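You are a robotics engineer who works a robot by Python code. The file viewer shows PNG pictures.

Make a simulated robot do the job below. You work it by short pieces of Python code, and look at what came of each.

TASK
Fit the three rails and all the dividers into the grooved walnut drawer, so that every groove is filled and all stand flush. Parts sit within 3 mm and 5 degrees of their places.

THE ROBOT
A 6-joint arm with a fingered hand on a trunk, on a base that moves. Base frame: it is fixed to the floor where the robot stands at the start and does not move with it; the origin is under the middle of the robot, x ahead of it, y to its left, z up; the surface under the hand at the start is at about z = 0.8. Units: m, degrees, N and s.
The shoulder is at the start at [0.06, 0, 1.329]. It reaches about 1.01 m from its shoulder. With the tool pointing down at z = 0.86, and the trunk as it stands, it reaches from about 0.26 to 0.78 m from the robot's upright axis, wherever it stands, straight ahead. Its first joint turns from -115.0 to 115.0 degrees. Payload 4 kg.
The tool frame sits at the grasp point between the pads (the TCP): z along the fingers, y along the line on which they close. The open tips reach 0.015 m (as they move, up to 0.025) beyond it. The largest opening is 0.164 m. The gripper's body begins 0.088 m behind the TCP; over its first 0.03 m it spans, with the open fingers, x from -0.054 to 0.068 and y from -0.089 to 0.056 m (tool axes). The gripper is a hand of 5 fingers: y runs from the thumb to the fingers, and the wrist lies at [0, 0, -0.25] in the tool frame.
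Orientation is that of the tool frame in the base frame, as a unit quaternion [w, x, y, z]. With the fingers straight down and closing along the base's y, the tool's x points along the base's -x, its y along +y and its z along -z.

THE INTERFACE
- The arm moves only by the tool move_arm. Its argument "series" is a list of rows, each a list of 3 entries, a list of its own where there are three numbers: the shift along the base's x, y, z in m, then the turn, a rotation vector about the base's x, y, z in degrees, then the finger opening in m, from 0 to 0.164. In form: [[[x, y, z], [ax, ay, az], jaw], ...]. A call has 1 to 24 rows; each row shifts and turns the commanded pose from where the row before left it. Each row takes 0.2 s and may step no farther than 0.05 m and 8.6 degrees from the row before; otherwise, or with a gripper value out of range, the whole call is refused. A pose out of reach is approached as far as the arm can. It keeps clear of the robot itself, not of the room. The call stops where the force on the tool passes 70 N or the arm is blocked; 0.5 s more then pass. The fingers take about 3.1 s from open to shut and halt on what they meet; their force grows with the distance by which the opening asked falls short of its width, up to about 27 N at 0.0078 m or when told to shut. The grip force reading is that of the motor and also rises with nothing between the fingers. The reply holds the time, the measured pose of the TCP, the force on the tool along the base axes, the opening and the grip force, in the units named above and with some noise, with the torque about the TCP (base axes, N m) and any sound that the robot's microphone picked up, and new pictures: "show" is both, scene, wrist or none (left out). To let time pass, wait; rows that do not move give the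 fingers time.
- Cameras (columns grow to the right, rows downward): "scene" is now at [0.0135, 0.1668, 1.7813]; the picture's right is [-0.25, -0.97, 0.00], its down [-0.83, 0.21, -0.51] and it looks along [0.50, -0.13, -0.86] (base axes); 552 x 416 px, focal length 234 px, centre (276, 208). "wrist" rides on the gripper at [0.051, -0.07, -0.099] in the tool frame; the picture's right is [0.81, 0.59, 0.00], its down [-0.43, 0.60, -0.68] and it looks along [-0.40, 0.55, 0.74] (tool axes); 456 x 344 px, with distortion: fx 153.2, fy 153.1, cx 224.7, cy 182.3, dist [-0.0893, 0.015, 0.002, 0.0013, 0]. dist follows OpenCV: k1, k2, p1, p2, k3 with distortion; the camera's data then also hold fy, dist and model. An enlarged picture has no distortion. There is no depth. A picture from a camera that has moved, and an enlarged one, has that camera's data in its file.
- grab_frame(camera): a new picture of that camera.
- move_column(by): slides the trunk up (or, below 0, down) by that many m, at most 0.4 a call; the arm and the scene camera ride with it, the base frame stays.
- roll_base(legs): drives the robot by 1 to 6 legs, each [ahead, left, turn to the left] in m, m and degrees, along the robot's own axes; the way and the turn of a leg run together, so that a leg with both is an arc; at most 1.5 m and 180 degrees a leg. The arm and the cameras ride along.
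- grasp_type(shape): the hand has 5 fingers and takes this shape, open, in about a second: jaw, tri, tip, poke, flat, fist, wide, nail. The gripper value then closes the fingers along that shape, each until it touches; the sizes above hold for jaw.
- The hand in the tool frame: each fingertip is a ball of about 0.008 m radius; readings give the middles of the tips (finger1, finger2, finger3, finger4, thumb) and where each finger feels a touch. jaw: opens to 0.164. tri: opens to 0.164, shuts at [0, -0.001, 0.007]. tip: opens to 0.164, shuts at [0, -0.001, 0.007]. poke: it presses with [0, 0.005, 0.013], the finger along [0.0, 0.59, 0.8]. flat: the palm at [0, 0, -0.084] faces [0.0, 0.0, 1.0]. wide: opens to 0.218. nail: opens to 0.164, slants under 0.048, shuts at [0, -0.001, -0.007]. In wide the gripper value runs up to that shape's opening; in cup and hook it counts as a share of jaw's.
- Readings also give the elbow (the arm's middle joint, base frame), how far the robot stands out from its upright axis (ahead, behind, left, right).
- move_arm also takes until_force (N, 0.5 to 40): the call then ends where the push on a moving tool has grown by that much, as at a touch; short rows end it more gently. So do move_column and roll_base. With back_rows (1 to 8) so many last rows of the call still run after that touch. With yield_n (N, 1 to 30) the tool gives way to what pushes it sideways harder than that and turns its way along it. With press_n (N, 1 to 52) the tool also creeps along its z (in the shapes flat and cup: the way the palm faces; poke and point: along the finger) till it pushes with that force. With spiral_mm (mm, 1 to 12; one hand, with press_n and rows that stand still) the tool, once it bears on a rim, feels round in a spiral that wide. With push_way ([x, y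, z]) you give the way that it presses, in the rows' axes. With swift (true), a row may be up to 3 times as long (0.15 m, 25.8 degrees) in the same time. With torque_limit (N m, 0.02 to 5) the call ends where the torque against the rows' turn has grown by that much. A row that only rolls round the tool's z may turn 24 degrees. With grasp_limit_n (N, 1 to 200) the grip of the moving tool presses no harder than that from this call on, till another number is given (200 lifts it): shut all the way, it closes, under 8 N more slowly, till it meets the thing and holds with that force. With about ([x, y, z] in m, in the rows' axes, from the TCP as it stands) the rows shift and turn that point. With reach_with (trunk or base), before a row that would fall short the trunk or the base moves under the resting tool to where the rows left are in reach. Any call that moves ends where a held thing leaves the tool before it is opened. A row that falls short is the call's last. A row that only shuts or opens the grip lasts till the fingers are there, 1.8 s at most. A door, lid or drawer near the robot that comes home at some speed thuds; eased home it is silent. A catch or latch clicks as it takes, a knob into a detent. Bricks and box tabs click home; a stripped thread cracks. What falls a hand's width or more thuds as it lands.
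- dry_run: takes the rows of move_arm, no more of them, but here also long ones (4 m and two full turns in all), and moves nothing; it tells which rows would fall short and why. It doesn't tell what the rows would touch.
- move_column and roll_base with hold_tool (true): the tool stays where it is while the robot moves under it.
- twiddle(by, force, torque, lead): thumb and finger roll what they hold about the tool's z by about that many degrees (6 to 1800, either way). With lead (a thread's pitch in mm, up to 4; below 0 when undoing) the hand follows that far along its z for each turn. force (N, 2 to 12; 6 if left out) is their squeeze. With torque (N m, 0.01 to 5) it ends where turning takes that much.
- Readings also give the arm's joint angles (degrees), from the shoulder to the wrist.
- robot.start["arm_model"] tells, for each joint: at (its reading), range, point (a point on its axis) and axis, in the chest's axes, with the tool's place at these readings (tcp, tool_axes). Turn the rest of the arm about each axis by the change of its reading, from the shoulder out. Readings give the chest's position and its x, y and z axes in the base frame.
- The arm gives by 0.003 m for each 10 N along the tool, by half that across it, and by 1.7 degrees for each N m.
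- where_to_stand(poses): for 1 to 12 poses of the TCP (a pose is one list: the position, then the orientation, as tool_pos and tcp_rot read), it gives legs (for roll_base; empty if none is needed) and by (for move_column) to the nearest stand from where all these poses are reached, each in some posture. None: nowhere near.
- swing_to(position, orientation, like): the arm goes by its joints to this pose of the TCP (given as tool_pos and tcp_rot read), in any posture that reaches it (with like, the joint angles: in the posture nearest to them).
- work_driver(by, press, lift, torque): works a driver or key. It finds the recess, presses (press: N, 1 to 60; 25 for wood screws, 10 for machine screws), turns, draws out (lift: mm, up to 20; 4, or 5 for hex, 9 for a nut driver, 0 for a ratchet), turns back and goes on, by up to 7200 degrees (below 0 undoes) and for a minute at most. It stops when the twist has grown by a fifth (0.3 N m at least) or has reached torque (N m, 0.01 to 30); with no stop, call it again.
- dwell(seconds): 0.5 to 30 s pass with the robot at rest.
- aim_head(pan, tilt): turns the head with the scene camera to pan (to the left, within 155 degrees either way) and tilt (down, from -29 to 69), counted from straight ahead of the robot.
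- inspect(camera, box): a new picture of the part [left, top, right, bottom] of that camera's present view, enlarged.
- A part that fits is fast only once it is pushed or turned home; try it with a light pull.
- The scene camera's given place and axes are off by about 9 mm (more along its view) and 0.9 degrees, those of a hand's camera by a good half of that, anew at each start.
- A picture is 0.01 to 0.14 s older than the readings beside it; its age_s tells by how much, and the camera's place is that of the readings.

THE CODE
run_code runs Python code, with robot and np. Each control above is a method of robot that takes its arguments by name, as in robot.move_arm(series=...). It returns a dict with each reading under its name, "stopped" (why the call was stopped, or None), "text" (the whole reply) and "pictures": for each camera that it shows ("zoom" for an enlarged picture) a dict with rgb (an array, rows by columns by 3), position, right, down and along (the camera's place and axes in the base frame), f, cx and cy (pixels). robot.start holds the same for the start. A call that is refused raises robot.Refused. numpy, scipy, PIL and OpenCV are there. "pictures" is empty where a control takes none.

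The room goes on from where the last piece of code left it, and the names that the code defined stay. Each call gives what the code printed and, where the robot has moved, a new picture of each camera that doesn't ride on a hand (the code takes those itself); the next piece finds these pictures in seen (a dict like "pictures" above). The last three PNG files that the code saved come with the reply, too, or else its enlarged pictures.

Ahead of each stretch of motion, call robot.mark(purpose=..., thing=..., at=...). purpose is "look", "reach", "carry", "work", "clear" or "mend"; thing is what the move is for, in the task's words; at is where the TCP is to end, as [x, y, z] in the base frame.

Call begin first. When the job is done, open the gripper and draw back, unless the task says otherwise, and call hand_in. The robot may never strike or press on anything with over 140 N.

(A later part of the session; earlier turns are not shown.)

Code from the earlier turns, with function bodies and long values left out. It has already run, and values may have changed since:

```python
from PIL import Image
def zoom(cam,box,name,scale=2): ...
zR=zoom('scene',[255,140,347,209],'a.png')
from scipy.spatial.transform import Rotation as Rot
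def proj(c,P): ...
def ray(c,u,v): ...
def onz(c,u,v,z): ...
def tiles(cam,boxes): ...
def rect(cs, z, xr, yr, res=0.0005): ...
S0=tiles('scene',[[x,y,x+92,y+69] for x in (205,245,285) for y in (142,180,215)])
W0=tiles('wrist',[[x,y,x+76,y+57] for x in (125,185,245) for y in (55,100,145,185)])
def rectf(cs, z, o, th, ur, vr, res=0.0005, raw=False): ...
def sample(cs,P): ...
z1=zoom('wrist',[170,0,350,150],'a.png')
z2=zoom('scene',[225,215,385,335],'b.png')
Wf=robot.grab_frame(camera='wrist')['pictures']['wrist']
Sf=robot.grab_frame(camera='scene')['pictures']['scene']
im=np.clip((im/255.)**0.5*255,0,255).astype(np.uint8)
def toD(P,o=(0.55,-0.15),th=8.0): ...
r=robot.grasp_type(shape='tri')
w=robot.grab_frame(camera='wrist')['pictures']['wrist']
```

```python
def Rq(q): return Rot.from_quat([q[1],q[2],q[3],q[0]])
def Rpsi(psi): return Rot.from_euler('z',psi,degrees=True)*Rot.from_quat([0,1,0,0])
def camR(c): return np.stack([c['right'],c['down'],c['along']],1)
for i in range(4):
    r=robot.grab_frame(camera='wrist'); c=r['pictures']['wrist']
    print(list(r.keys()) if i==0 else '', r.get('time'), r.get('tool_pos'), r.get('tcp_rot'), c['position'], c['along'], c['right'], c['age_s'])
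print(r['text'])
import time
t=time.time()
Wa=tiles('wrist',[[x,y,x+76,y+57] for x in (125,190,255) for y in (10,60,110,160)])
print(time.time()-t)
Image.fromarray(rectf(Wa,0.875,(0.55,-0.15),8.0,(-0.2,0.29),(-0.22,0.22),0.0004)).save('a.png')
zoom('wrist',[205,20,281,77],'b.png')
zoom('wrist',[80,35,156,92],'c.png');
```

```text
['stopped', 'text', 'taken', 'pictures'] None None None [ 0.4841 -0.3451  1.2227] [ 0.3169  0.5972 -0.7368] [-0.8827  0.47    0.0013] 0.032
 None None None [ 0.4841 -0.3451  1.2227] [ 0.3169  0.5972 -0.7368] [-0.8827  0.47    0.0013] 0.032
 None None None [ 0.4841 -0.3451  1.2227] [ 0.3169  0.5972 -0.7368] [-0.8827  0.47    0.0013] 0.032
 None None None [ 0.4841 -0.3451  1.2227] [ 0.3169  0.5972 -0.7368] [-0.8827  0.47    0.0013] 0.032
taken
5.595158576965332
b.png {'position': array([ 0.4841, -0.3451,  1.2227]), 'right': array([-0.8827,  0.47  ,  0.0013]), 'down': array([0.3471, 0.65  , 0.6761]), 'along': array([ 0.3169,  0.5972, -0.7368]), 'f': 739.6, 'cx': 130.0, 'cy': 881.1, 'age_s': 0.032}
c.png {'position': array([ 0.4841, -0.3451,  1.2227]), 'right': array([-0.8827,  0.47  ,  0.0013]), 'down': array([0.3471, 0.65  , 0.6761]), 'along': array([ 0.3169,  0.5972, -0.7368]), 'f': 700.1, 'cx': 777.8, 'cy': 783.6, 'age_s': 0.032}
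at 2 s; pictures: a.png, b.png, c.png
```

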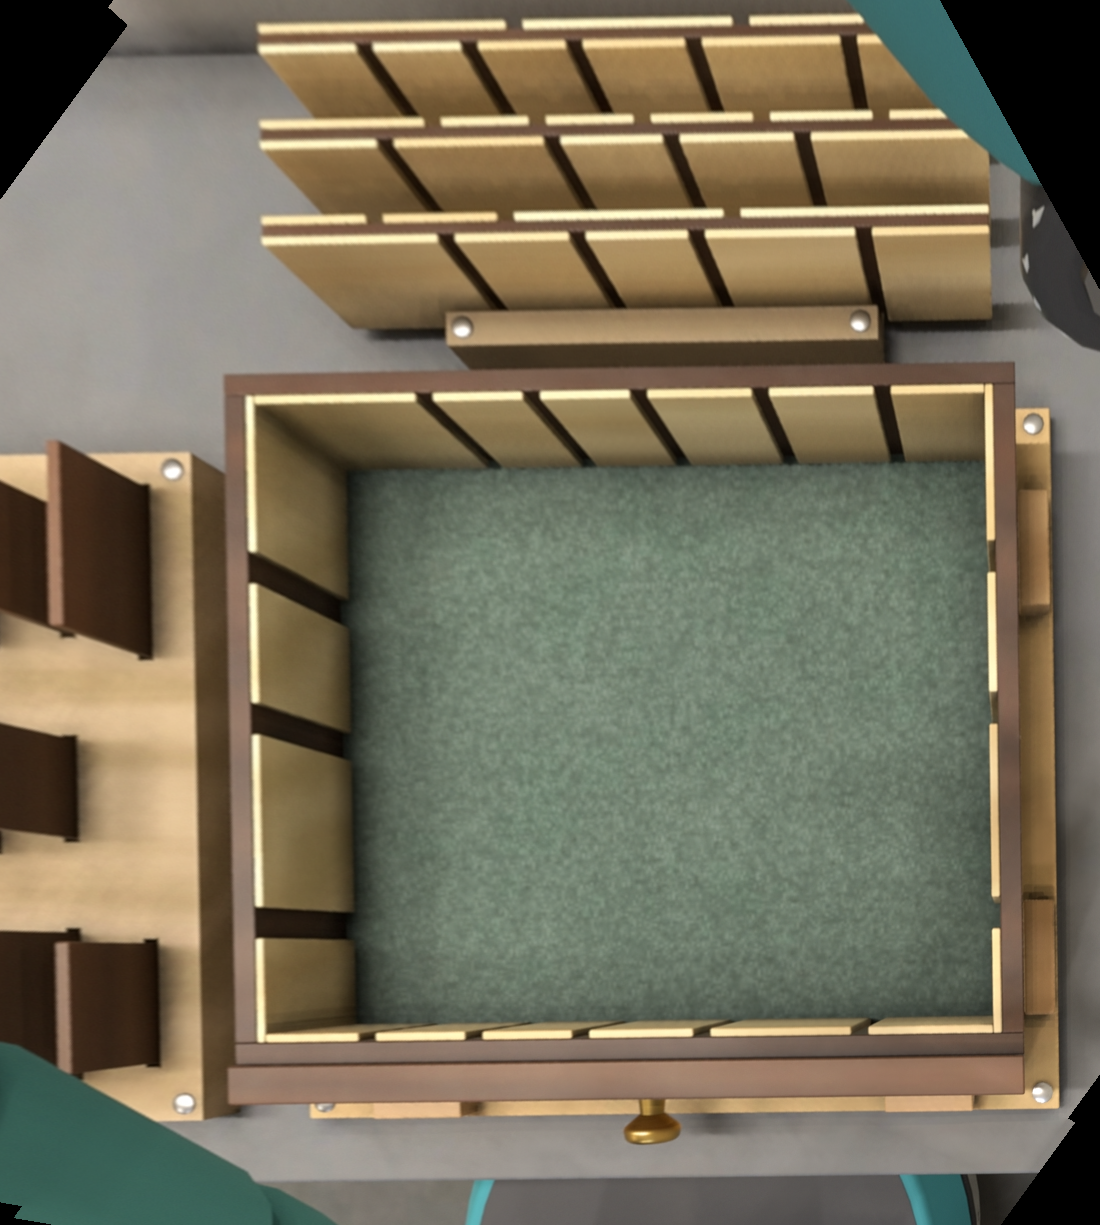

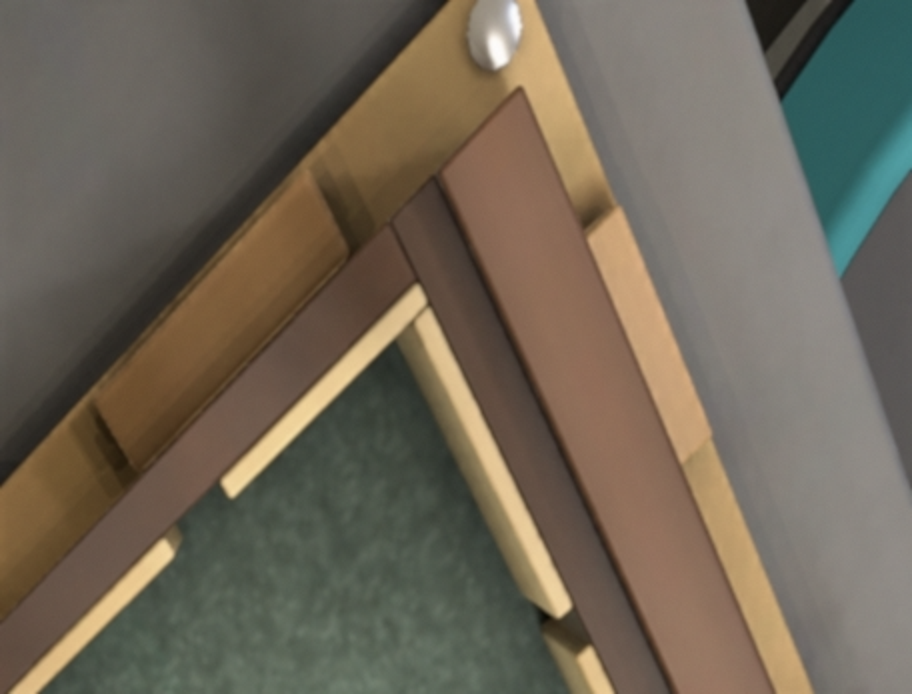

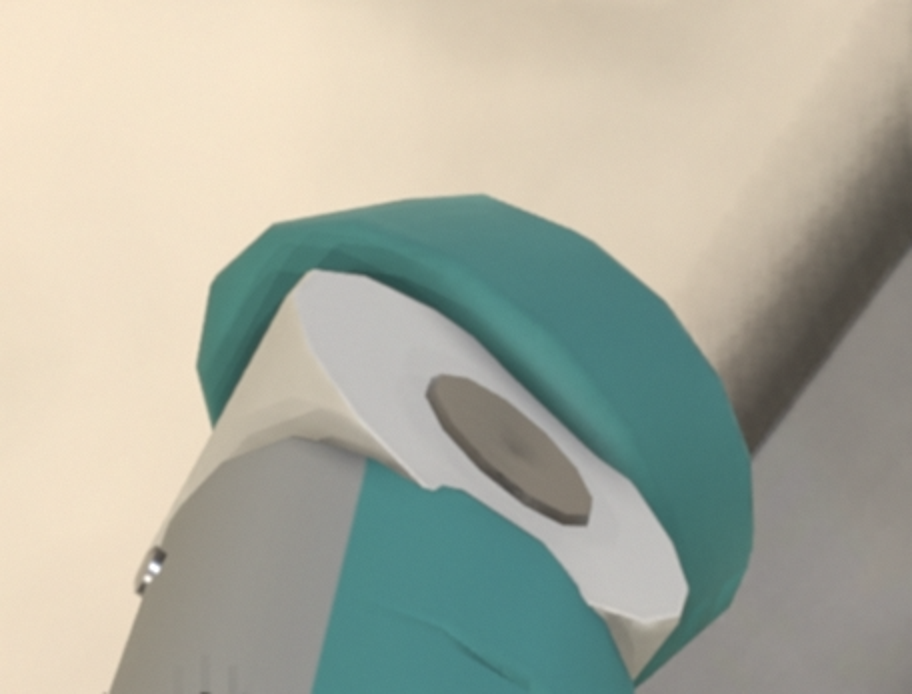

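```python
VIEWS={}
def grid_for(c,pts,zoomf=4.0,maxn=16):
    # boxes in the wrist/scene picture that cover the given points
    h,w=c['rgb'].shape[:2]; bw,bh=w/zoomf,h/zoomf
    pts=np.asarray(pts); fr=((pts-c['position'])@c['along'])
    d=(pts-c['position']); ok=fr>0.33*np.linalg.norm(d,axis=1)
    uv=proj(c,pts[ok]); uv=uv[(uv[:,0]>2)&(uv[:,0]<w-2)&(uv[:,1]>2)&(uv[:,1]<h-2)]
    boxes=[]; m=0.12
    while len(uv) and len(boxes)<maxn:
        best=None
        for x in np.linspace(0,w-bw,40):
            ix=(uv[:,0]>x+(m*bw if x>0 else 0))&(uv[:,0]<x+bw-(m*bw if x<w-bw else 0))
            if not ix.any(): continue
            for y in np.linspace(0,h-bh,30):
                i=ix&(uv[:,1]>y+(m*bh if y>0 else 0))&(uv[:,1]<y+bh-(m*bh if y<h-bh else 0))
                if best is None or i.sum()>best[0]: best=(i.sum(),x,y,i)
        if best is None or best[0]==0: break
        boxes.append([best[1],best[2],best[1]+bw,best[2]+bh]); uv=uv[~best[3]]
    return boxes
def view(name,pts,cam='wrist',zoomf=4.0,maxn=16):
    c=robot.grab_frame(camera=cam)['pictures'][cam]
    T=tiles(cam,grid_for(c,pts,zoomf,maxn))
    VIEWS[name]=dict(cam=cam,full=c,T=T,read={k:v for k,v in LAST.items() if k not in('pictures',)})
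    return VIEWS[name]
def fromD(u,v,z,o=(0.55,-0.15),th=8.0):
    c_,s_=np.cos(np.radians(th)),np.sin(np.radians(th)); u,v,z=np.broadcast_arrays(u,v,z)
    return np.stack([o[0]+c_*u-s_*v,o[1]+s_*u+c_*v,z*1.0],-1)
def area(ur,vr,z,step=0.015):
    U,V=np.meshgrid(np.arange(ur[0],ur[1]+1e-6,step),np.arange(vr[0],vr[1]+1e-6,step)); return fromD(U.ravel(),V.ravel(),z)
CMD=dict(p=np.array([0.5223,-0.2706,1.1233]),psi=8.0,jaw=0.164)
LOG=[]
def rows_to(way,step=0.045,astep=8.4,start=None):
    # way: list of (p,psi,jaw[,step]); straight pieces
    s=dict(CMD) if start is None else dict(start); rows=[]
    for w in way:
        p,psi,jaw=np.array(w[0],float),w[1],w[2]; st=w[3] if len(w)>3 else step
        n=max(1,int(np.ceil(max(np.linalg.norm(p-s['p'])/st,abs(psi-s['psi'])/astep)-1e-9)))
        for i in range(n):
            rows.append([list(map(float,(p-s['p'])/n)),[0,0,float((psi-s['psi'])/n)],float(jaw if w[-1]=='now' else s['jaw']+(jaw-s['jaw'])*(i+1)/n)])
        s=dict(p=p,psi=psi,jaw=jaw)
    return rows,s
def psi_of(r):
    R=Rq(r['tcp_rot']).as_matrix(); a=np.degrees(np.arctan2(-R[0,1],R[1,1]))
    return CMD['psi']+((a-CMD['psi']+180)%360-180)
def go(way,step=0.045,quiet=False,**kw):
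    global LAST
    rows,s=rows_to(way,step)
    for i in range(0,len(rows),24):
        r=robot.move_arm(series=rows[i:i+24],**kw); LAST=r
        if r['stopped']: break
    CMD.update(s)
    if r['stopped']:
        CMD['p']=np.array(r['tool_pos']); CMD['psi']=psi_of(r)
    LOG.append((dict(CMD),{k:v for k,v in r.items() if k!='pictures'}))
    if not quiet: brief(r)
    return r
def brief(r):
    R=Rq(r['tcp_rot']).as_matrix()
    print('t',r['time'],'stop',r['stopped'],'pos',r['tool_pos'],'err mm',np.round((np.array(r['tool_pos'])-CMD['p'])*1e3,1),'psi %.2f'%psi_of(r),'tilt',np.round(np.degrees(R[:2,2]),2),'F',r['force'],'M',r['moment'],'gap',r['finger_gap'],'grip',r['grip_force'])
LAST=dict(tool_pos=[0.5223,-0.2701,1.1235],tcp_rot=[-0.001,-0.07,0.998,0.0],fingertips=[[0.1085,-0.0345,-0.0085],[0.0537,0.0727,0.0068],[-0.0539,0.073,0.0072],[-0.109,-0.0345,-0.0082],[0.0003,-0.0896,0.0072]])
ALL=np.vstack([area((-0.15,0.29),(-0.19,0.14),0.875)])
VIEWS['w0']=dict(cam='wrist',full=c,T=Wa,read=dict(LAST))
view('s0',np.vstack([ALL,area((-0.16,0.12),(0.18,0.42),0.86)]),'scene',6.0)
robot.mark(purpose='reach',thing='near rail',at=[0.75,-0.125,0.86])
r=go([([0.565,-0.20,1.04],-30,0.11)])
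v=view('w1',ALL); print(len(v['T']),v['full']['position'])
r=go([([0.62,-0.15,0.98],-62,0.065)])
v=view('w2',ALL); print(len(v['T']),v['full']['position'])
print(r['text'])
Image.fromarray(rectf(VIEWS['w1']['T'],0.875,(0.55,-0.15),8.0,(-0.2,0.31),(-0.22,0.22),0.0005)).save('a.png')
Image.fromarray(rectf(VIEWS['w2']['T'],0.875,(0.55,-0.15),8.0,(-0.2,0.31),(-0.22,0.22),0.0005)).save('b.png')
Image.fromarray(v['full']['rgb']).resize((912,688)).save('c.png')
```

```text
t 4.7 stop None pos [0.5632, -0.1995, 1.0425] err mm [-1.8  0.5  2.5] psi -30.13 tilt [-0.08  0.14] F [0.0, 0.0, 0.3] M [0.0, 0.02, -0.01] gap 0.1114 grip 0.1
14 [ 0.4858 -0.2345  1.1406]
t 6.0 stop None pos [0.6208, -0.1512, 0.9808] err mm [ 0.8 -1.2  0.8] psi -62.10 tilt [-0.02 -0.26] F [0.5, -1.0, 0.2] M [0.0, 0.03, 0.01] gap 0.0661 grip 0.0
16 [ 0.5371 -0.1378  1.0792]
time: 6.0
tool_pos: [0.6208, -0.1512, 0.9808]
tcp_rot: [0.001, 0.516, 0.857, -0.002]
force: [0.5, -1.0, 0.2]
moment: [0.0, 0.03, 0.01]
finger_gap: 0.0661
grip_force: 0.0
shape: tri
fingertips: [[0.1131, -0.0362, -0.0116], [0.0253, 0.0342, 0.0076], [-0.0253, 0.0354, 0.0073], [-0.1133, -0.0355, -0.0113], [-0.0001, -0.0403, 0.0064]]
joint angles: [22.0, 41.3, 0.0, 109.8, -0.3, 28.8, -41.7]
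elbow: [0.3981, -0.0972, 1.5674]
joints allow a turn about the tool's z of: [210.0, -130.0]
trunk travel left (down, up): [-0.857, 0.133]
robot x, y, heading: [0.0818, -0.0403, 7.9]
stands out: [0.597, 0.351, 0.308, 0.314]
chest position: [0.0841, -0.0398, 1.3285]
chest axes: [[0.9902, 0.1397, -0.0018], [-0.1397, 0.9902, -0.0001], [0.0018, 0.0004, 1.0]]
head pan, tilt: [-14.3, 59.2]
at 6 s; pictures: scene, a.png, b.png, c.png
```

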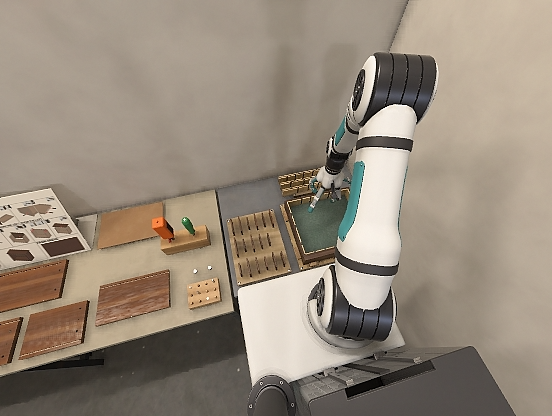

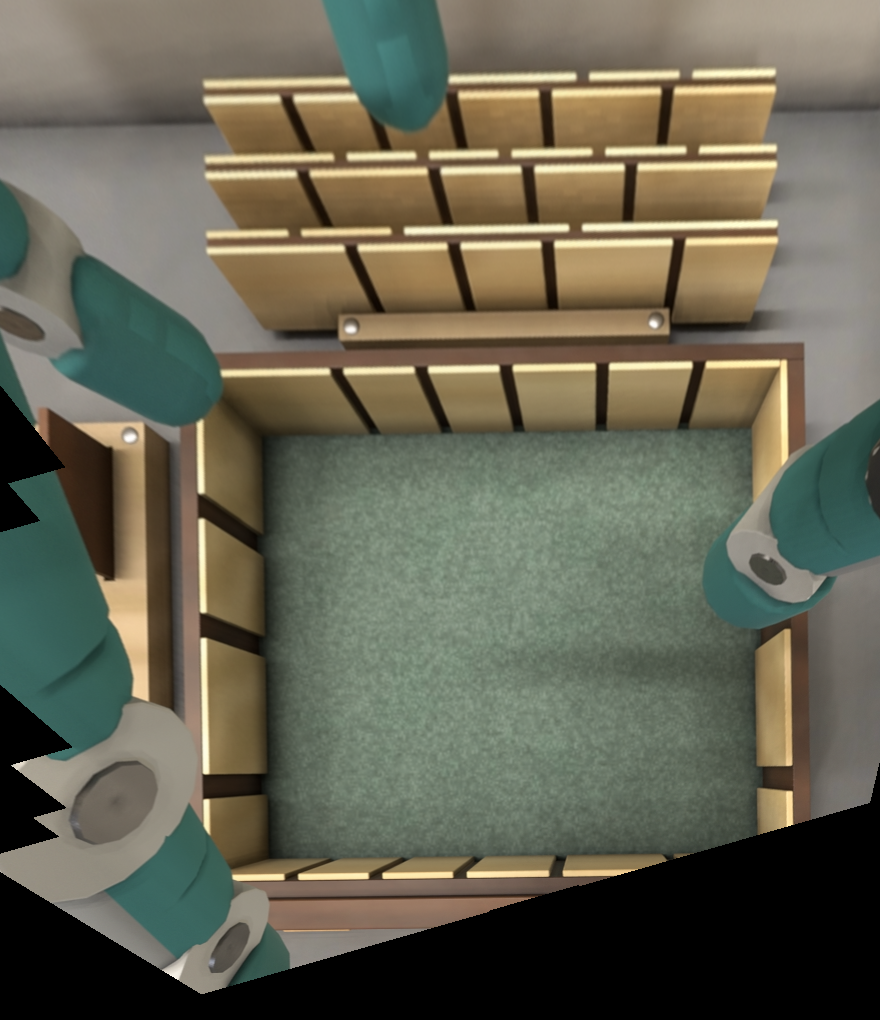

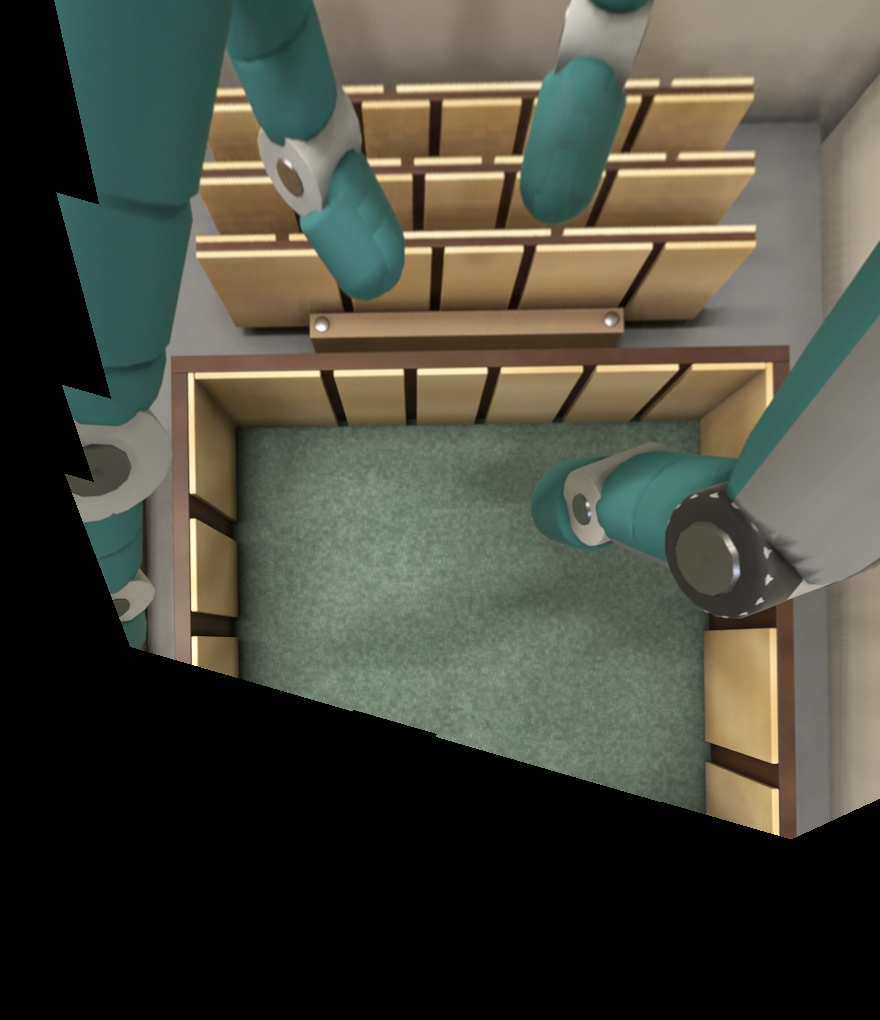

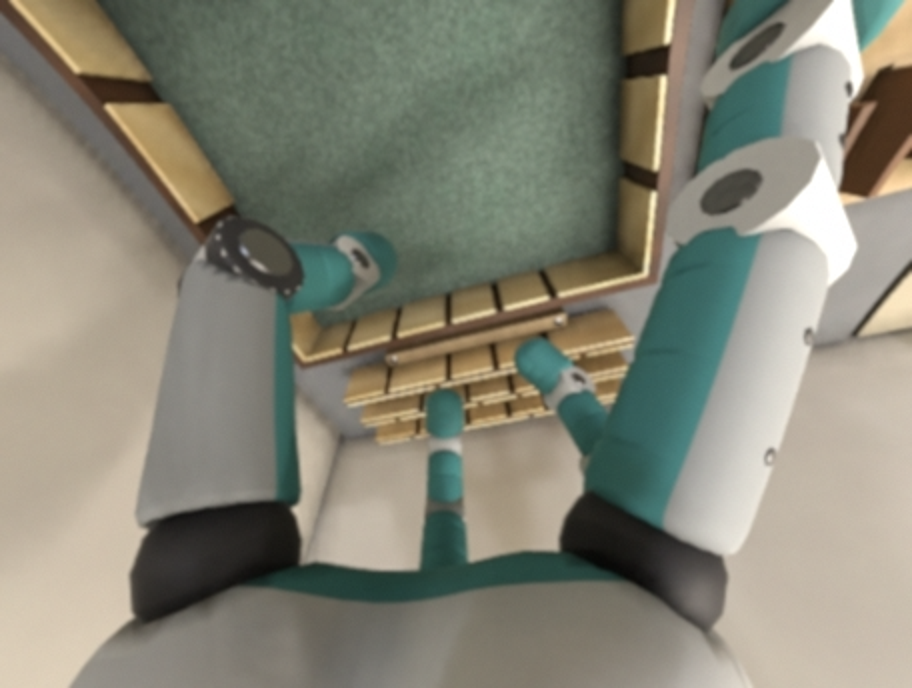

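```python
from scipy.optimize import least_squares
def rp(col,row,res,um,vm,z=0.875): return fromD(um-row*res,vm-col*res,z)
obs={
'w0':{k:rp(*v,0.0004,0.29,0.22) for k,v in dict(BL=(246,397),BR=(993,384),FL=(258,1042),FR=(1001,1033),s1=(462,326),s2=(860,321),s3=(172,469),R1L=(262,217),R3L=(258,25)).items()},
'w1':{k:rp(*v,0.0005,0.31,0.22) for k,v in dict(BR=(787,360),s1=(350,326),s2=(655,321),s3=(129,435),R1L=(207,233),R1R=(777,221),R3L=(204,81),R3R=(775,69)).items()},
'w2':{k:rp(*v,0.0005,0.31,0.22) for k,v in dict(BL=(188,373),BR=(773,363),s1=(321,324),s2=(611,319),R1L=(196,238),R1R=(755,227),R3R=(753,78)).items()},
'S0':{k:rp(*v,0.00035,0.29,0.19) for k,v in dict(BL=(98,514),BR=(957,510),FL=(106,1256),FR=(966,1251),s1=(228,436),s2=(717,433),R1L=(93,309),R1R=(937,304),R3L=(91,88),R3R=(934,85)).items()},
'W0':{k:np.array([0.80-v[1]*0.0006,0.35-v[0]*0.0006,0.86]) for k,v in dict(BL=(576,215),BR=(1090,135),FL=(646,660),FR=(1157,583),s1=(720,173),s2=(994,129),s3=(535,298),R1L=(569,96)).items()},
}
cams={k:VIEWS[k]['T'][0] for k in('w0','w1','w2')}; cams['S0']=S0[0]; cams['W0']=W0[0]
names=sorted({n for o in obs.values() for n in o})
def corr(c,m):
    R=camR(c); return c['position']+R@m[:3], R@Rot.from_rotvec(m[3:]).as_matrix()
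def res_(x):
    mw,ms=x[:6],x[6:12]; P=dict(zip(names,x[12:].reshape(-1,3))); out=[mw[:3]/0.004,mw[3:]/0.007,ms[:3]/0.008,ms[3:]/0.012]
    for k,o in obs.items():
        c=cams[k]; p,R=corr(c,ms if k[0] in 'Ss' else mw)
        for n,Q in o.items():
            a=camR(c).T@(Q-c['position']); b=R.T@(P[n]-p)
            out.append((a/np.linalg.norm(a)-b/np.linalg.norm(b))*np.linalg.norm(b)/0.001)
    return np.concatenate(out)
x0=np.concatenate([np.zeros(12)]+[[o[n] for o in obs.values() if n in o][0] for n in names])
s=least_squares(res_,x0,x_scale=0.01)
print(np.round(s.x[:12]*1e3,1),np.sqrt(np.mean(s.fun**2)))
PT=dict(zip(names,s.x[12:].reshape(-1,3)))
for n in names: print(n,np.round(PT[n],4))
print(np.linalg.norm(PT['BL']-PT['BR']),np.linalg.norm(PT['BL']-PT['FL']),np.linalg.norm(PT['R1L']-PT['R1R']))
C=np.linalg.inv(s.jac.T@s.jac); print(np.round(np.sqrt(np.diag(C))[:18]*1e3,1))
MW=s.x[:6].copy(); MS=s.x[6:12].copy()
```

```text
[ 5.3  1.6  2.8  0.  -2.7 11.9 -0.2 -3.9 -2.5 13.   4.7  5.8] 0.3151632332747572
BL [0.6686 0.006  0.8605]
BR [ 0.7119 -0.3015  0.8613]
FL [ 0.4029 -0.0316  0.8599]
FR [ 0.4463 -0.3389  0.8594]
R1L [0.7482 0.0163 0.8527]
R1R [ 0.7915 -0.2887  0.8533]
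R3L [0.8284 0.0275 0.8532]
R3R [ 0.8706 -0.2768  0.8544]
s1 [ 0.7368 -0.0466  0.8152]
s2 [ 0.7632 -0.2309  0.815 ]
s3 [0.6544 0.0809 0.8141]
0.310550894794236 0.26833911254471476 0.3081064805686527
[1.6 2.8 2.9 3.4 3.4 3.7 5.9 5.5 5.2 4.9 4.8 4.4 1.5 1.5 4.6 1.3 0.9 4.2]
at 6 s; pictures: none, as the robot has not moved
```

```python
src = r'''
import numpy as np, cv2
from scipy.spatial.transform import Rotation as Rot
from scipy.optimize import least_squares
from scipy.ndimage import gaussian_filter1d
def camR(c): return np.stack([c['right'],c['down'],c['along']],1)
def ortho(R):
    U,_,Vt=np.linalg.svd(R); return U@Vt
def vpose(par,name,V):
    c=V['full']; R=ortho(camR(c)); m=par['mw'] if V['cam']=='wrist' else par['ms']; d=par.get('d_'+name,np.zeros(6))
    return c['position']+R@m[:3]+d[:3], Rot.from_rotvec(d[3:]).as_matrix()@R@Rot.from_rotvec(m[3:]).as_matrix()
def fixed_tiles(par,name,V):
    p,R=vpose(par,name,V)
    return [dict(t,position=p,right=R[:,0],down=R[:,1],along=R[:,2]) for t in V['T']]
def strip(u0,u1,v0,v1,alongv,outer,n=3,ends=(1,1)):
    # rows: u,v,z,nu,nv,halflen,kind(0 outer,1 inner,2 end)
    o=[]
    if alongv:
        for f in (np.arange(n)+.5)/n:
            v=v0+(v1-v0)*f
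            o+=[(u1,v,0,1,0,.004,0 if outer>0 else 1),(u0,v,0,-1,0,.004,0 if outer<0 else 1)]
        if ends[0]: o.append(((u0+u1)/2,v0,0,0,-1,.0009,2))
        if ends[1]: o.append(((u0+u1)/2,v1,0,0,1,.0009,2))
    else:
        for f in (np.arange(n)+.5)/n:
            u=u0+(u1-u0)*f
            o+=[(u,v1,0,0,1,.004,0 if outer>0 else 1),(u,v0,0,0,-1,.004,0 if outer<0 else 1)]
        if ends[0]: o.append((u0,(v0+v1)/2,0,-1,0,.0009,2))
        if ends[1]: o.append((u1,(v0+v1)/2,0,1,0,.0009,2))
    return o
def spans(a,b,gs,w):
    e=[a]
    for g in sorted(gs): e+=[g-w/2,g+w/2]
    e.append(b); return list(zip(e[::2],e[1::2]))
RL={'R3':('g1','g2'),'R1':('g2','g3'),'R2':('g3','g4')}
def local(par,body):
    t=par['t'][0]; gw=par['gw'][0]; o=[]
    if body=='D':
        W,D=par['WD']
        for g,u0,u1,out in(('g1',-D/2,-D/2+t,-1),('g4',D/2-t,D/2,1)):
            sp=spans(-W/2+t,W/2-t,par[g],gw)
            for i,(a,b) in enumerate(sp): o+=strip(u0,u1,a,b,True,out,3,(i>0,i<len(sp)-1))
        for v0,v1,out in((-W/2,-W/2+t,-1),(W/2-t,W/2,1)):
            for a,b in spans(-D/2,D/2,par['gs'],par['sw'][0]): o+=strip(a,b,v0,v1,False,out,4)
    else:
        L,T=par['LT']; f,b_=RL[body[:2]]
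        for g,u0,u1,out in((f,-T/2,-T/2+t,1),(b_,T/2-t,T/2,-1)):
            for a,b in spans(-L/2,L/2,par[g],gw): o+=strip(u0,u1,a,b,True,out,3)
    return np.array(o,float)
def bodyT(par,body):
    b=par[body]; return b[:3],(Rot.from_euler('z',b[3])*Rot.from_rotvec([b[4],b[5],0])).as_matrix()
def world(par,body):
    l=local(par,body); p,R=bodyT(par,body)
    n=np.c_[l[:,3:5],np.zeros(len(l))]
    return l[:,:3]@R.T+p, n@R.T, R[:,2], l[:,5], l[:,6].astype(int)
def pj(c,P):
    d=P-c['position']; z=d@c['along']
    return np.stack([c['f']*(d@c['right'])/z+c['cx'],c['f']*(d@c['down'])/z+c['cy']],-1),z
def measure(par,name,V,body,rng=0.002,thr=None,PO=0.5):
    T=fixed_tiles(par,name,V); P,N,up,hl,kind=world(par,body); p,R=vpose(par,name,V)
    s=np.arange(-rng-0.001,rng+0.001+1e-9,0.00005); out=[]
    if thr is None: thr=150
    for i in range(len(P)):
        tg=np.cross(up,N[i]); Q=P[i]+s[:,None,None]*N[i]+np.linspace(-hl[i],hl[i],9)[None,:,None]*tg
        best=None
        for t in T:
            uv,z=pj(t,Q[[0,0,-1,-1],[0,-1,0,-1]]); h,w=t['rgb'].shape[:2]
            if z.min()<=0.02: continue
            m=min(uv[:,0].min(),w-uv[:,0].max(),uv[:,1].min(),h-uv[:,1].max())
            if m>3 and (best is None or (t['f'],m)>best[0]): best=((t['f'],m),t)
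        if best is None: continue
        t=best[1]; uv,_=pj(t,Q); uv=(uv-PO).astype(np.float32)
        im=cv2.remap(t['rgb'],uv[...,0],uv[...,1],cv2.INTER_LINEAR).astype(float)
        a,_=pj(t,np.array([P[i],P[i]+0.001*N[i],P[i]+0.001*tg])); e1=a[1]-a[0]; e2=a[2]-a[0]
        ppm=abs(e1[0]*e2[1]-e1[1]*e2[0])/np.linalg.norm(e2)   # px per mm across the edge
        if ppm<0.55: continue
        col=im.mean(1); g=col@[0.4,0.5,0.1]
        sg=max(0.7/ppm,0.15)/0.05
        dg=-gaussian_filter1d(g,sg,order=1,mode='nearest')
        k0=20; k=k0+np.argmax(dg[k0:-k0])
        if k<=k0 or k>=len(s)-k0-1: continue
        off=int(min(1.5,max(0.8,2.2/ppm))/0.05)
        ci=col[max(k-off,0)]; co=col[min(k+off,len(s)-1)]
        if ci[0]<thr or ci[0]-ci[2]<25 or ci[1]<0.8*ci[0] or ci[1]>1.02*ci[0]: continue
        if co[1]>co[0]*1.35 or (abs(co[0]-co[2])<22 and co[0]>135): continue
        con=(ci-co)@[0.4,0.5,0.1]
        if con<(55 if kind[i]!=1 else 25): continue
        if im[max(k-off,0),:,0].std()>18: continue
        a_,b_,c_=dg[k-1:k+2]; ss=s[k]+0.00005*0.5*(a_-c_)/(a_-2*b_+c_)
        X=P[i]+ss*N[i]; d=R.T@(X-p)
        out.append((i,*(d/np.linalg.norm(d)),ppm,con,ss))
    return np.array(out).reshape(-1,7)
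def resid(par,name,V,body,M,Wd=None):
    P,N,up,hl,kind=Wd if Wd is not None else world(par,body); p,R=vpose(par,name,V); i=M[:,0].astype(int)
    d=M[:,1:4]@R.T; X=p+d*(((P[i]-p)@up)/(d@up))[:,None]
    bias=par['bw' if V['cam']=='wrist' else 'bs'][kind[i]]
    e=((X-P[i])*N[i]).sum(1)-bias/M[:,4]
    sig=np.hypot(0.00022/M[:,4],0.00004)*np.where(kind[i]==0,1,1.6)
    return e,sig
def solve(par,VIEWS,MEAS,free,priors,extra=None,verbose=True):
    sizes=[len(par[k]) for k in free]; x0=np.concatenate([par[k] for k in free])
    def unpack(x):
        q=dict(par); j=0
        for k,n in zip(free,sizes): q[k]=x[j:j+n]; j+=n
        return q
    def f(x):
        q=unpack(x); out=[]; Wd={}
        for (name,body),M in MEAS.items():
            if len(M)==0: continue
            if body not in Wd: Wd[body]=world(q,body)
            e,sig=resid(q,name,VIEWS[name],body,M,Wd[body]); r=e/sig
            out.append(np.sign(r)*2*np.sqrt(np.log1p((r/2)**2)))
        for k,(mu,sd) in priors.items():
            if k in free: out.append((q[k]-mu)/sd)
        if extra: out.append(extra(q))
        return np.concatenate(out)
    s=least_squares(f,x0,x_scale=0.001,max_nfev=25,diff_step=None)
    q=unpack(s.x); par.update({k:np.array(q[k]) for k in free})
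    C=np.linalg.pinv(s.jac.T@s.jac); sd=np.sqrt(np.diag(C)); j=0; SD={}
    for k,n in zip(free,sizes): SD[k]=sd[j:j+n]; j+=n
    if verbose:
        print(' '.join('%s/%s n%d %.2f;'%(name,body,len(M),1e3*1.48*np.median(np.abs(resid(par,name,VIEWS[name],body,M)[0]))) for (name,body),M in MEAS.items() if len(M)))
    return SD
'''
open('fit.py','w').write(src); exec(src)
VIEWS['W0']=dict(cam='wrist',full=Wf,T=W0,read={k:v for k,v in robot.start.items() if k!='pictures'})
VIEWS['S0']=dict(cam='scene',full=Sf,T=S0,read={})
c0=(PT['BL']+PT['BR']+PT['FL']+PT['FR'])/4; th=np.arctan2(*(PT['BL']-PT['FL'])[[1,0]]); print(c0,np.degrees(th))
eu=np.array([np.cos(th),np.sin(th),0])
A=lambda *a: np.array(a,float)
par=dict(mw=MW.copy(),ms=MS.copy(),D=A(*c0,th,0,0),WD=A(.3105,.2683),t=A(.0038),gw=A(.007),sw=A(.013),LT=A(.308,.012),
 gs=A(-.0845,0,.0628),g1=A(109.2,64.7,20,-30.4,-96.1)/1e3,g2=A(45.5,-50.2,-105.8)/1e3,g3=A(101.4,30.9,-19.9,-75.8)/1e3,g4=A(80.6,36.2,-7.9,-58.2,-108.4)/1e3,bw=np.zeros(3),bs=np.zeros(3))
r1=(PT['R1L']+PT['R1R'])/2-0.006*eu; r3=(PT['R3L']+PT['R3R'])/2-0.006*eu
par['R1']=A(*r1,th+np.pi,0,0); par['R3']=A(*r3,th,0,0); par['R2']=A(*(r1+r3)/2,th,0,0)
DSD=A(.001,.001,.001,.0025,.0025,.0025)
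PRI=dict(mw=(0,A(.004,.004,.004,.007,.007,.007)),ms=(0,A(.007,.007,.01,.012,.012,.012)),bw=(0,.0005),bs=(0,.0005))
for b in('D','R1','R2','R3'): PRI[b]=(par[b].copy(),A(.05,.05,.05,.1,1e-5,1e-5) if b=='D' else A(.05,.05,.05,.1,.02,1e-4))
use=['W0','w0','w1','w2','S0','s0']
for n in use: par['d_'+n]=np.zeros(6); PRI['d_'+n]=(0,DSD)
BOD=['D','R1','R2','R3']
for it,rng in enumerate((0.003,0.002,0.0012,0.001)):
    MEAS={(n,b):measure(par,n,VIEWS[n],b,rng) for n in use for b in BOD}
    free=['mw','ms']+BOD+['d_'+n for n in use]+(['WD','t','gw','sw','LT','gs','g1','g2','g3','g4','bw','bs'] if it>0 else [])
    SD=solve(par,VIEWS,MEAS,free,PRI)
np.set_printoptions(suppress=True,linewidth=200)
for k in free: print(k,np.round(par[k]*1e3,2),'+-',np.round(SD[k]*1e3,2))
```

```text
[ 0.55740761 -0.16651906  0.86028619] 8.047615135795704
W0/D n161 0.25; W0/R1 n60 0.24; W0/R2 n62 0.30; W0/R3 n51 0.33; w0/D n162 0.33; w0/R1 n61 0.30; w0/R2 n70 0.24; w0/R3 n65 0.17; w1/D n115 0.32; w1/R1 n67 0.21; w1/R2 n85 0.26; w1/R3 n63 0.25; w2/D n78 0.26; w2/R1 n49 0.28; w2/R2 n48 0.22; w2/R3 n48 0.08; S0/D n170 0.33; S0/R1 n68 0.37; S0/R2 n86 0.44; S0/R3 n77 0.30; s0/D n121 0.35; s0/R1 n54 0.39; s0/R2 n66 0.32; s0/R3 n60 0.43;
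W0/D n172 0.12; W0/R1 n62 0.21; W0/R2 n62 0.29; W0/R3 n52 0.19; w0/D n172 0.08; w0/R1 n69 0.08; w0/R2 n77 0.08; w0/R3 n65 0.08; w1/D n123 0.08; w1/R1 n68 0.08; w1/R2 n86 0.09; w1/R3 n63 0.10; w2/D n87 0.07; w2/R1 n55 0.08; w2/R2 n53 0.08; w2/R3 n51 0.11; S0/D n172 0.07; S0/R1 n71 0.07; S0/R2 n86 0.07; S0/R3 n76 0.06; s0/D n147 0.07; s0/R1 n72 0.06; s0/R2 n86 0.04; s0/R3 n78 0.07;
W0/D n172 0.12; W0/R1 n62 0.20; W0/R2 n62 0.27; W0/R3 n52 0.19; w0/D n172 0.08; w0/R1 n69 0.08; w0/R2 n77 0.09; w0/R3 n65 0.07; w1/D n124 0.09; w1/R1 n68 0.08; w1/R2 n86 0.09; w1/R3 n63 0.08; w2/D n87 0.06; w2/R1 n55 0.08; w2/R2 n54 0.09; w2/R3 n51 0.10; S0/D n172 0.07; S0/R1 n72 0.07; S0/R2 n87 0.07; S0/R3 n79 0.05; s0/D n147 0.07; s0/R1 n72 0.06; s0/R2 n88 0.05; s0/R3 n80 0.08;
W0/D n172 0.11; W0/R1 n62 0.20; W0/R2 n62 0.25; W0/R3 n52 0.18; w0/D n172 0.08; w0/R1 n69 0.08; w0/R2 n77 0.09; w0/R3 n64 0.07; w1/D n124 0.08; w1/R1 n68 0.08; w1/R2 n86 0.08; w1/R3 n63 0.08; w2/D n87 0.06; w2/R1 n55 0.09; w2/R2 n54 0.09; w2/R3 n51 0.10; S0/D n172 0.07; S0/R1 n72 0.07; S0/R2 n87 0.07; S0/R3 n79 0.05; s0/D n147 0.07; s0/R1 n72 0.06; s0/R2 n88 0.05; s0/R3 n80 0.08;
mw [3.19 2.7  2.67 1.57 0.14 8.14] +- [1.32 2.65 2.8  1.25 2.98 3.2 ]
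ms [ 9.04 -7.09  6.55 11.83  1.07 -0.31] +- [3.25 2.76 5.02 1.78 2.74 3.88]
D [ 557.05 -169.07  865.38  147.72   -0.      0.  ] +- [1.24 1.26 3.99 4.14 0.01 0.01]
R1 [ 761.36 -138.61  857.36 3290.     -0.95    0.  ] +- [1.41 1.45 4.01 4.18 0.72 0.1 ]
R2 [ 800.89 -132.75  857.29  148.24    0.57   -0.  ] +- [1.52 1.55 4.01 4.19 0.69 0.1 ]
R3 [ 840.4  -126.86  857.25  148.2     0.4    -0.  ] +- [1.63 1.65 4.01 4.19 0.61 0.1 ]
d_W0 [ 0.94 -0.19 -0.32  0.44  0.3  -0.82] +- [0.74 0.72 0.57 1.25 1.24 1.24]
d_w0 [-1.05  0.05 -0.56  0.84  0.18  0.62] +- [0.73 0.73 0.56 1.25 1.24 1.24]
d_w1 [ 0.39  0.59  0.39 -0.35  1.23 -0.43] +- [0.56 0.56 0.52 1.25 1.24 1.24]
d_w2 [-0.35 -0.22  0.47 -0.54 -0.17 -0.13] +- [0.86 0.87 0.64 1.26 1.25 1.25]
d_S0 [ 0.2  -0.29  0.01  0.02 -0.2   0.03] +- [0.78 0.78 0.74 1.76 1.76 1.75]
d_s0 [-0.1   0.06  0.   -0.13 -0.31 -0.04] +- [0.77 0.78 0.74 1.76 1.76 1.75]
WD [305.79 264.88] +- [1.42 1.23]
t [3.04] +- [0.03]
gw [7.16] +- [0.09]
sw [13.09] +- [0.09]
LT [304.21  11.54] +- [1.42 0.11]
gs [-83.27   0.55  62.41] +- [0.39 0.05 0.29]
g1 [107.83  63.88  19.98 -29.89 -94.77] +- [0.5  0.3  0.11 0.15 0.44]
g2 [  44.93  -49.85 -104.74] +- [0.22 0.24 0.49]
g3 [ 99.8   29.95 -19.93 -74.8 ] +- [0.47 0.15 0.11 0.35]
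g4 [  79.86   35.96   -7.95  -57.82 -107.73] +- [0.37 0.18 0.07 0.27 0.5 ]
bw [0.43 0.33 0.25] +- [0.05 0.06 0.07]
bs [0.11 0.12 0.12] +- [0.04 0.05 0.05]
at 6 s; pictures: none, as the robot has not moved
```

```python
for n in ['W0','w0','w1','w2']:
    V=VIEWS[n]; Rt=Rq(V['read']['tcp_rot']).as_matrix(); c=V['full']
    print(n,np.round(Rt.T@(c['position']-V['read']['tool_pos'])*1e3,1),np.round((Rt.T@camR(c)).T,4).tolist())
az=np.radians(36); el=np.arccos(0.7366)
RC=np.stack([[np.cos(az),np.sin(az),0],[-np.sin(az)*np.cos(el),np.cos(az)*np.cos(el),-np.sin(el)],[-np.sin(az)*np.sin(el),np.cos(az)*np.sin(el),np.cos(el)]],1)
print(RC.T)
PC=np.array([0.0509,-0.070,-0.099])
def cam_in_tool(par):
    m=par['mw']; return PC+RC@m[:3], RC@Rot.from_rotvec(m[3:]).as_matrix()
def tool_tiles(par,T):
    p,R=cam_in_tool(par); return [dict(t,position=p,right=R[:,0],down=R[:,1],along=R[:,2]) for t in T]
def ball_outline(c,P,r=0.008,n=60):
    d=P-c['position']; L=np.linalg.norm(d); d/=L; a=np.cross(d,[0,0,1.]); a/=np.linalg.norm(a); b=np.cross(d,a)
    t=np.linspace(0,2*np.pi,n); rr=r*np.sqrt(1-(r/L)**2)
    return P-d*r*r/L+rr*(np.cos(t)[:,None]*a+np.sin(t)[:,None]*b)
def tipshots(idx=(1,2,4)):
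    out=[]; c=robot.grab_frame(camera='wrist')['pictures']['wrist']; ct=tool_tiles(par,[c])[0]
    for i in idx:
        u,v=proj(ct,np.array(LAST['fingertips'][i])); out.append((i,np.array(LAST['fingertips'][i]),tiles('wrist',[[u-38,v-28,u+38,v+29]])[0]))
    return out
TS=tipshots()
def showtips(TS,name):
    ims=[]
    for i,P,t in TS:
        ct=tool_tiles(par,[t])[0]; im=t['rgb'].copy()
        for u,v in proj(ct,ball_outline(ct,P.copy())): cv2.circle(im,(int(u),int(v)),1,(255,0,0),-1)
        u,v=proj(ct,P); cv2.circle(im,(int(u),int(v)),2,(255,255,0),-1)
        ims.append(im)
    Image.fromarray(np.hstack(ims)).save(name)
showtips(TS,'a.png')
```

```text
W0 [ 51.2 -68.8 -98.3] [[0.8102, 0.5862, 0.0005], [-0.4305, 0.5956, -0.6783], [-0.398, 0.5493, 0.7348]]
w0 [ 48.5 -68.9 -99.1] [[0.8084, 0.5886, 0.0004], [-0.4331, 0.5953, -0.6769], [-0.3986, 0.547, 0.7361]]
w1 [ 49.6 -69.  -98.1] [[0.8104, 0.5859, -0.0003], [-0.4311, 0.596, -0.6775], [-0.3968, 0.549, 0.7355]]
w2 [ 50.6 -67.9 -98.4] [[0.8086, 0.5884, -0.0013], [-0.4339, 0.5949, -0.6767], [-0.3974, 0.5477, 0.7363]]
[[ 0.80901699  0.58778525  0.        ]
 [-0.43296262  0.59592192 -0.67632865]
 [-0.397536    0.54716137  0.7366    ]]
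at 6 s; pictures: a.png
```

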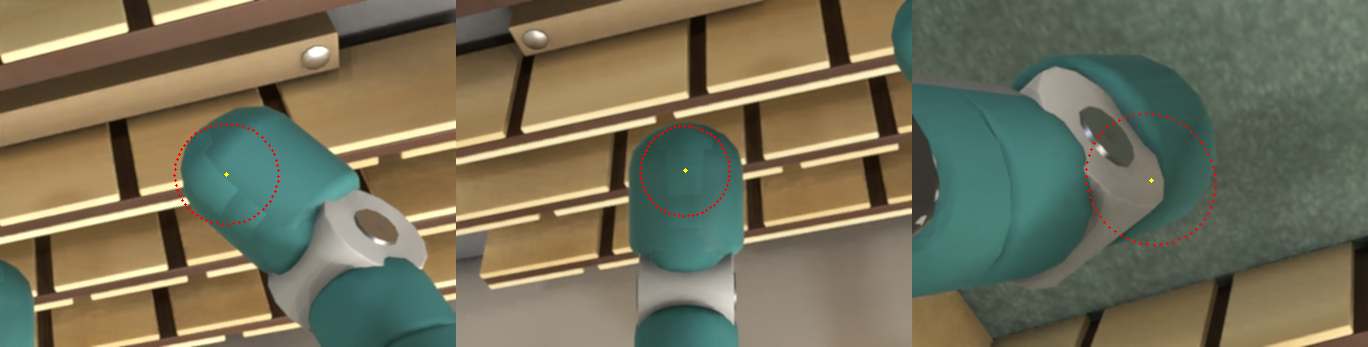

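```python
def tool_true(name):
    p,R=vpose(par,name,VIEWS[name]); pc,Rc=cam_in_tool(par); Rt=R@Rc.T
    return p-Rt@pc,Rt
def psiR(R,ref):
    a=np.degrees(np.arctan2(-R[0,1],R[1,1])); return ref+((a-ref+180)%360-180)
def bodypts(bodies): return np.vstack([world(par,b)[0] for b in bodies])
def locate(name,bodies,rngs=(0.003,0.0015,0.001),more=(),verbose=True):
    par.setdefault('d_'+name,np.zeros(6)); PRI['d_'+name]=(0,DSD)
    for i,rng in enumerate(rngs):
        M={(name,b):measure(par,name,VIEWS[name],b,rng) for b in bodies}
        SD=solve(par,VIEWS,M,['d_'+name]+list(more),PRI,verbose=verbose and i==len(rngs)-1)
    MEAS.update(M)
    p,R=tool_true(name); V=VIEWS[name]; V['cmd']=V.get('cmd',dict(CMD))
    if verbose: print(name,'tool',np.round(p,4),'-cmd',np.round((p-V['cmd']['p'])*1e3,2),'-read',np.round((p-V['read']['tool_pos'])*1e3,2),'dpsi %.2f'%(psiR(R,V['cmd']['psi'])-V['cmd']['psi']),'tilt',np.round(np.degrees(R[:2,2]),2),'sd',np.round(SD['d_'+name]*1e3,2))
    return p,R
VIEWS['w0']['cmd']=dict(p=A(0.5223,-0.2706,1.1233),psi=8.0); VIEWS['w1']['cmd']=LOG[0][0]; VIEWS['w2']['cmd']=LOG[1][0]
def report(ns):
    for n in ns:
        p,R=tool_true(n); V=VIEWS[n]
        print(n,'-cmd',np.round((p-V['cmd']['p'])*1e3,2),'-read',np.round((p-V['read']['tool_pos'])*1e3,2),'dpsi %.2f'%(psiR(R,V['cmd']['psi'])-V['cmd']['psi']),'tilt',np.round(np.degrees(R[:2,2]),2),'d',np.round(par['d_'+n]*1e3,2))
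report(['w0','w1','w2'])
TH=np.degrees(par['D'][3]); EU=A(np.cos(par['D'][3]),np.sin(par['D'][3]),0); EV=A(-EU[1],EU[0],0); EZ=A(0,0,1)
tgt=par['R1'][:3]+0.002*EU+0.035*EZ-A(0.0025,0.001,0)
r=go([(tgt-0.02*EU+0.025*EZ,TH-90,0.03),(tgt,TH-90,0.027,0.02)])
v=view('w3',bodypts(BOD),zoomf=3.0); print(len(v['T']))
locate('w3',BOD)
print(r['fingertips'])
TS3=tipshots(); showtips(TS3,'a.png')
Image.fromarray(v['full']['rgb']).resize((912,688)).save('c.png')
```

```text
w0 -cmd [ 1.26  2.07 -0.14] -read [ 1.26  1.57 -0.34] dpsi 0.00 tilt [-0.09  0.07] d [-1.05  0.05 -0.56  0.84  0.18  0.62]
w1 -cmd [0.15 1.52 1.99] -read [ 1.95  1.02 -0.51] dpsi -0.02 tilt [-0.08  0.17] d [ 0.39  0.59  0.39 -0.35  1.23 -0.43]
w2 -cmd [ 2.46 -0.71  0.76] -read [ 1.66  0.49 -0.04] dpsi -0.15 tilt [ 0.03 -0.22] d [-0.35 -0.22  0.47 -0.54 -0.17 -0.13]
t 7.7 stop None pos [0.7612, -0.1367, 0.8936] err mm [0.4 2.6 1.2] psi -81.49 tilt [-0.26  0.22] F [0.5, 0.3, 0.6] M [0.0, 0.04, 0.04] gap 0.0267 grip 0.1
9
w3/D n49 0.12; w3/R1 n35 0.07; w3/R2 n46 0.12; w3/R3 n36 0.10;
w3 tool [ 0.7614 -0.1384  0.8931] -cmd [0.56 0.95 0.76] -read [ 0.19 -1.66 -0.48] dpsi 0.06 tilt [-0.15  0.11] sd [0.05 0.06 0.05 0.27 0.32 0.17]
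[[0.1127, -0.0369, -0.0108], [0.0122, 0.0161, 0.006], [-0.0119, 0.0158, 0.0062], [-0.1131, -0.036, -0.0106], [-0.0003, -0.0181, 0.0058]]
at 8 s; pictures: scene, a.png, c.png
```

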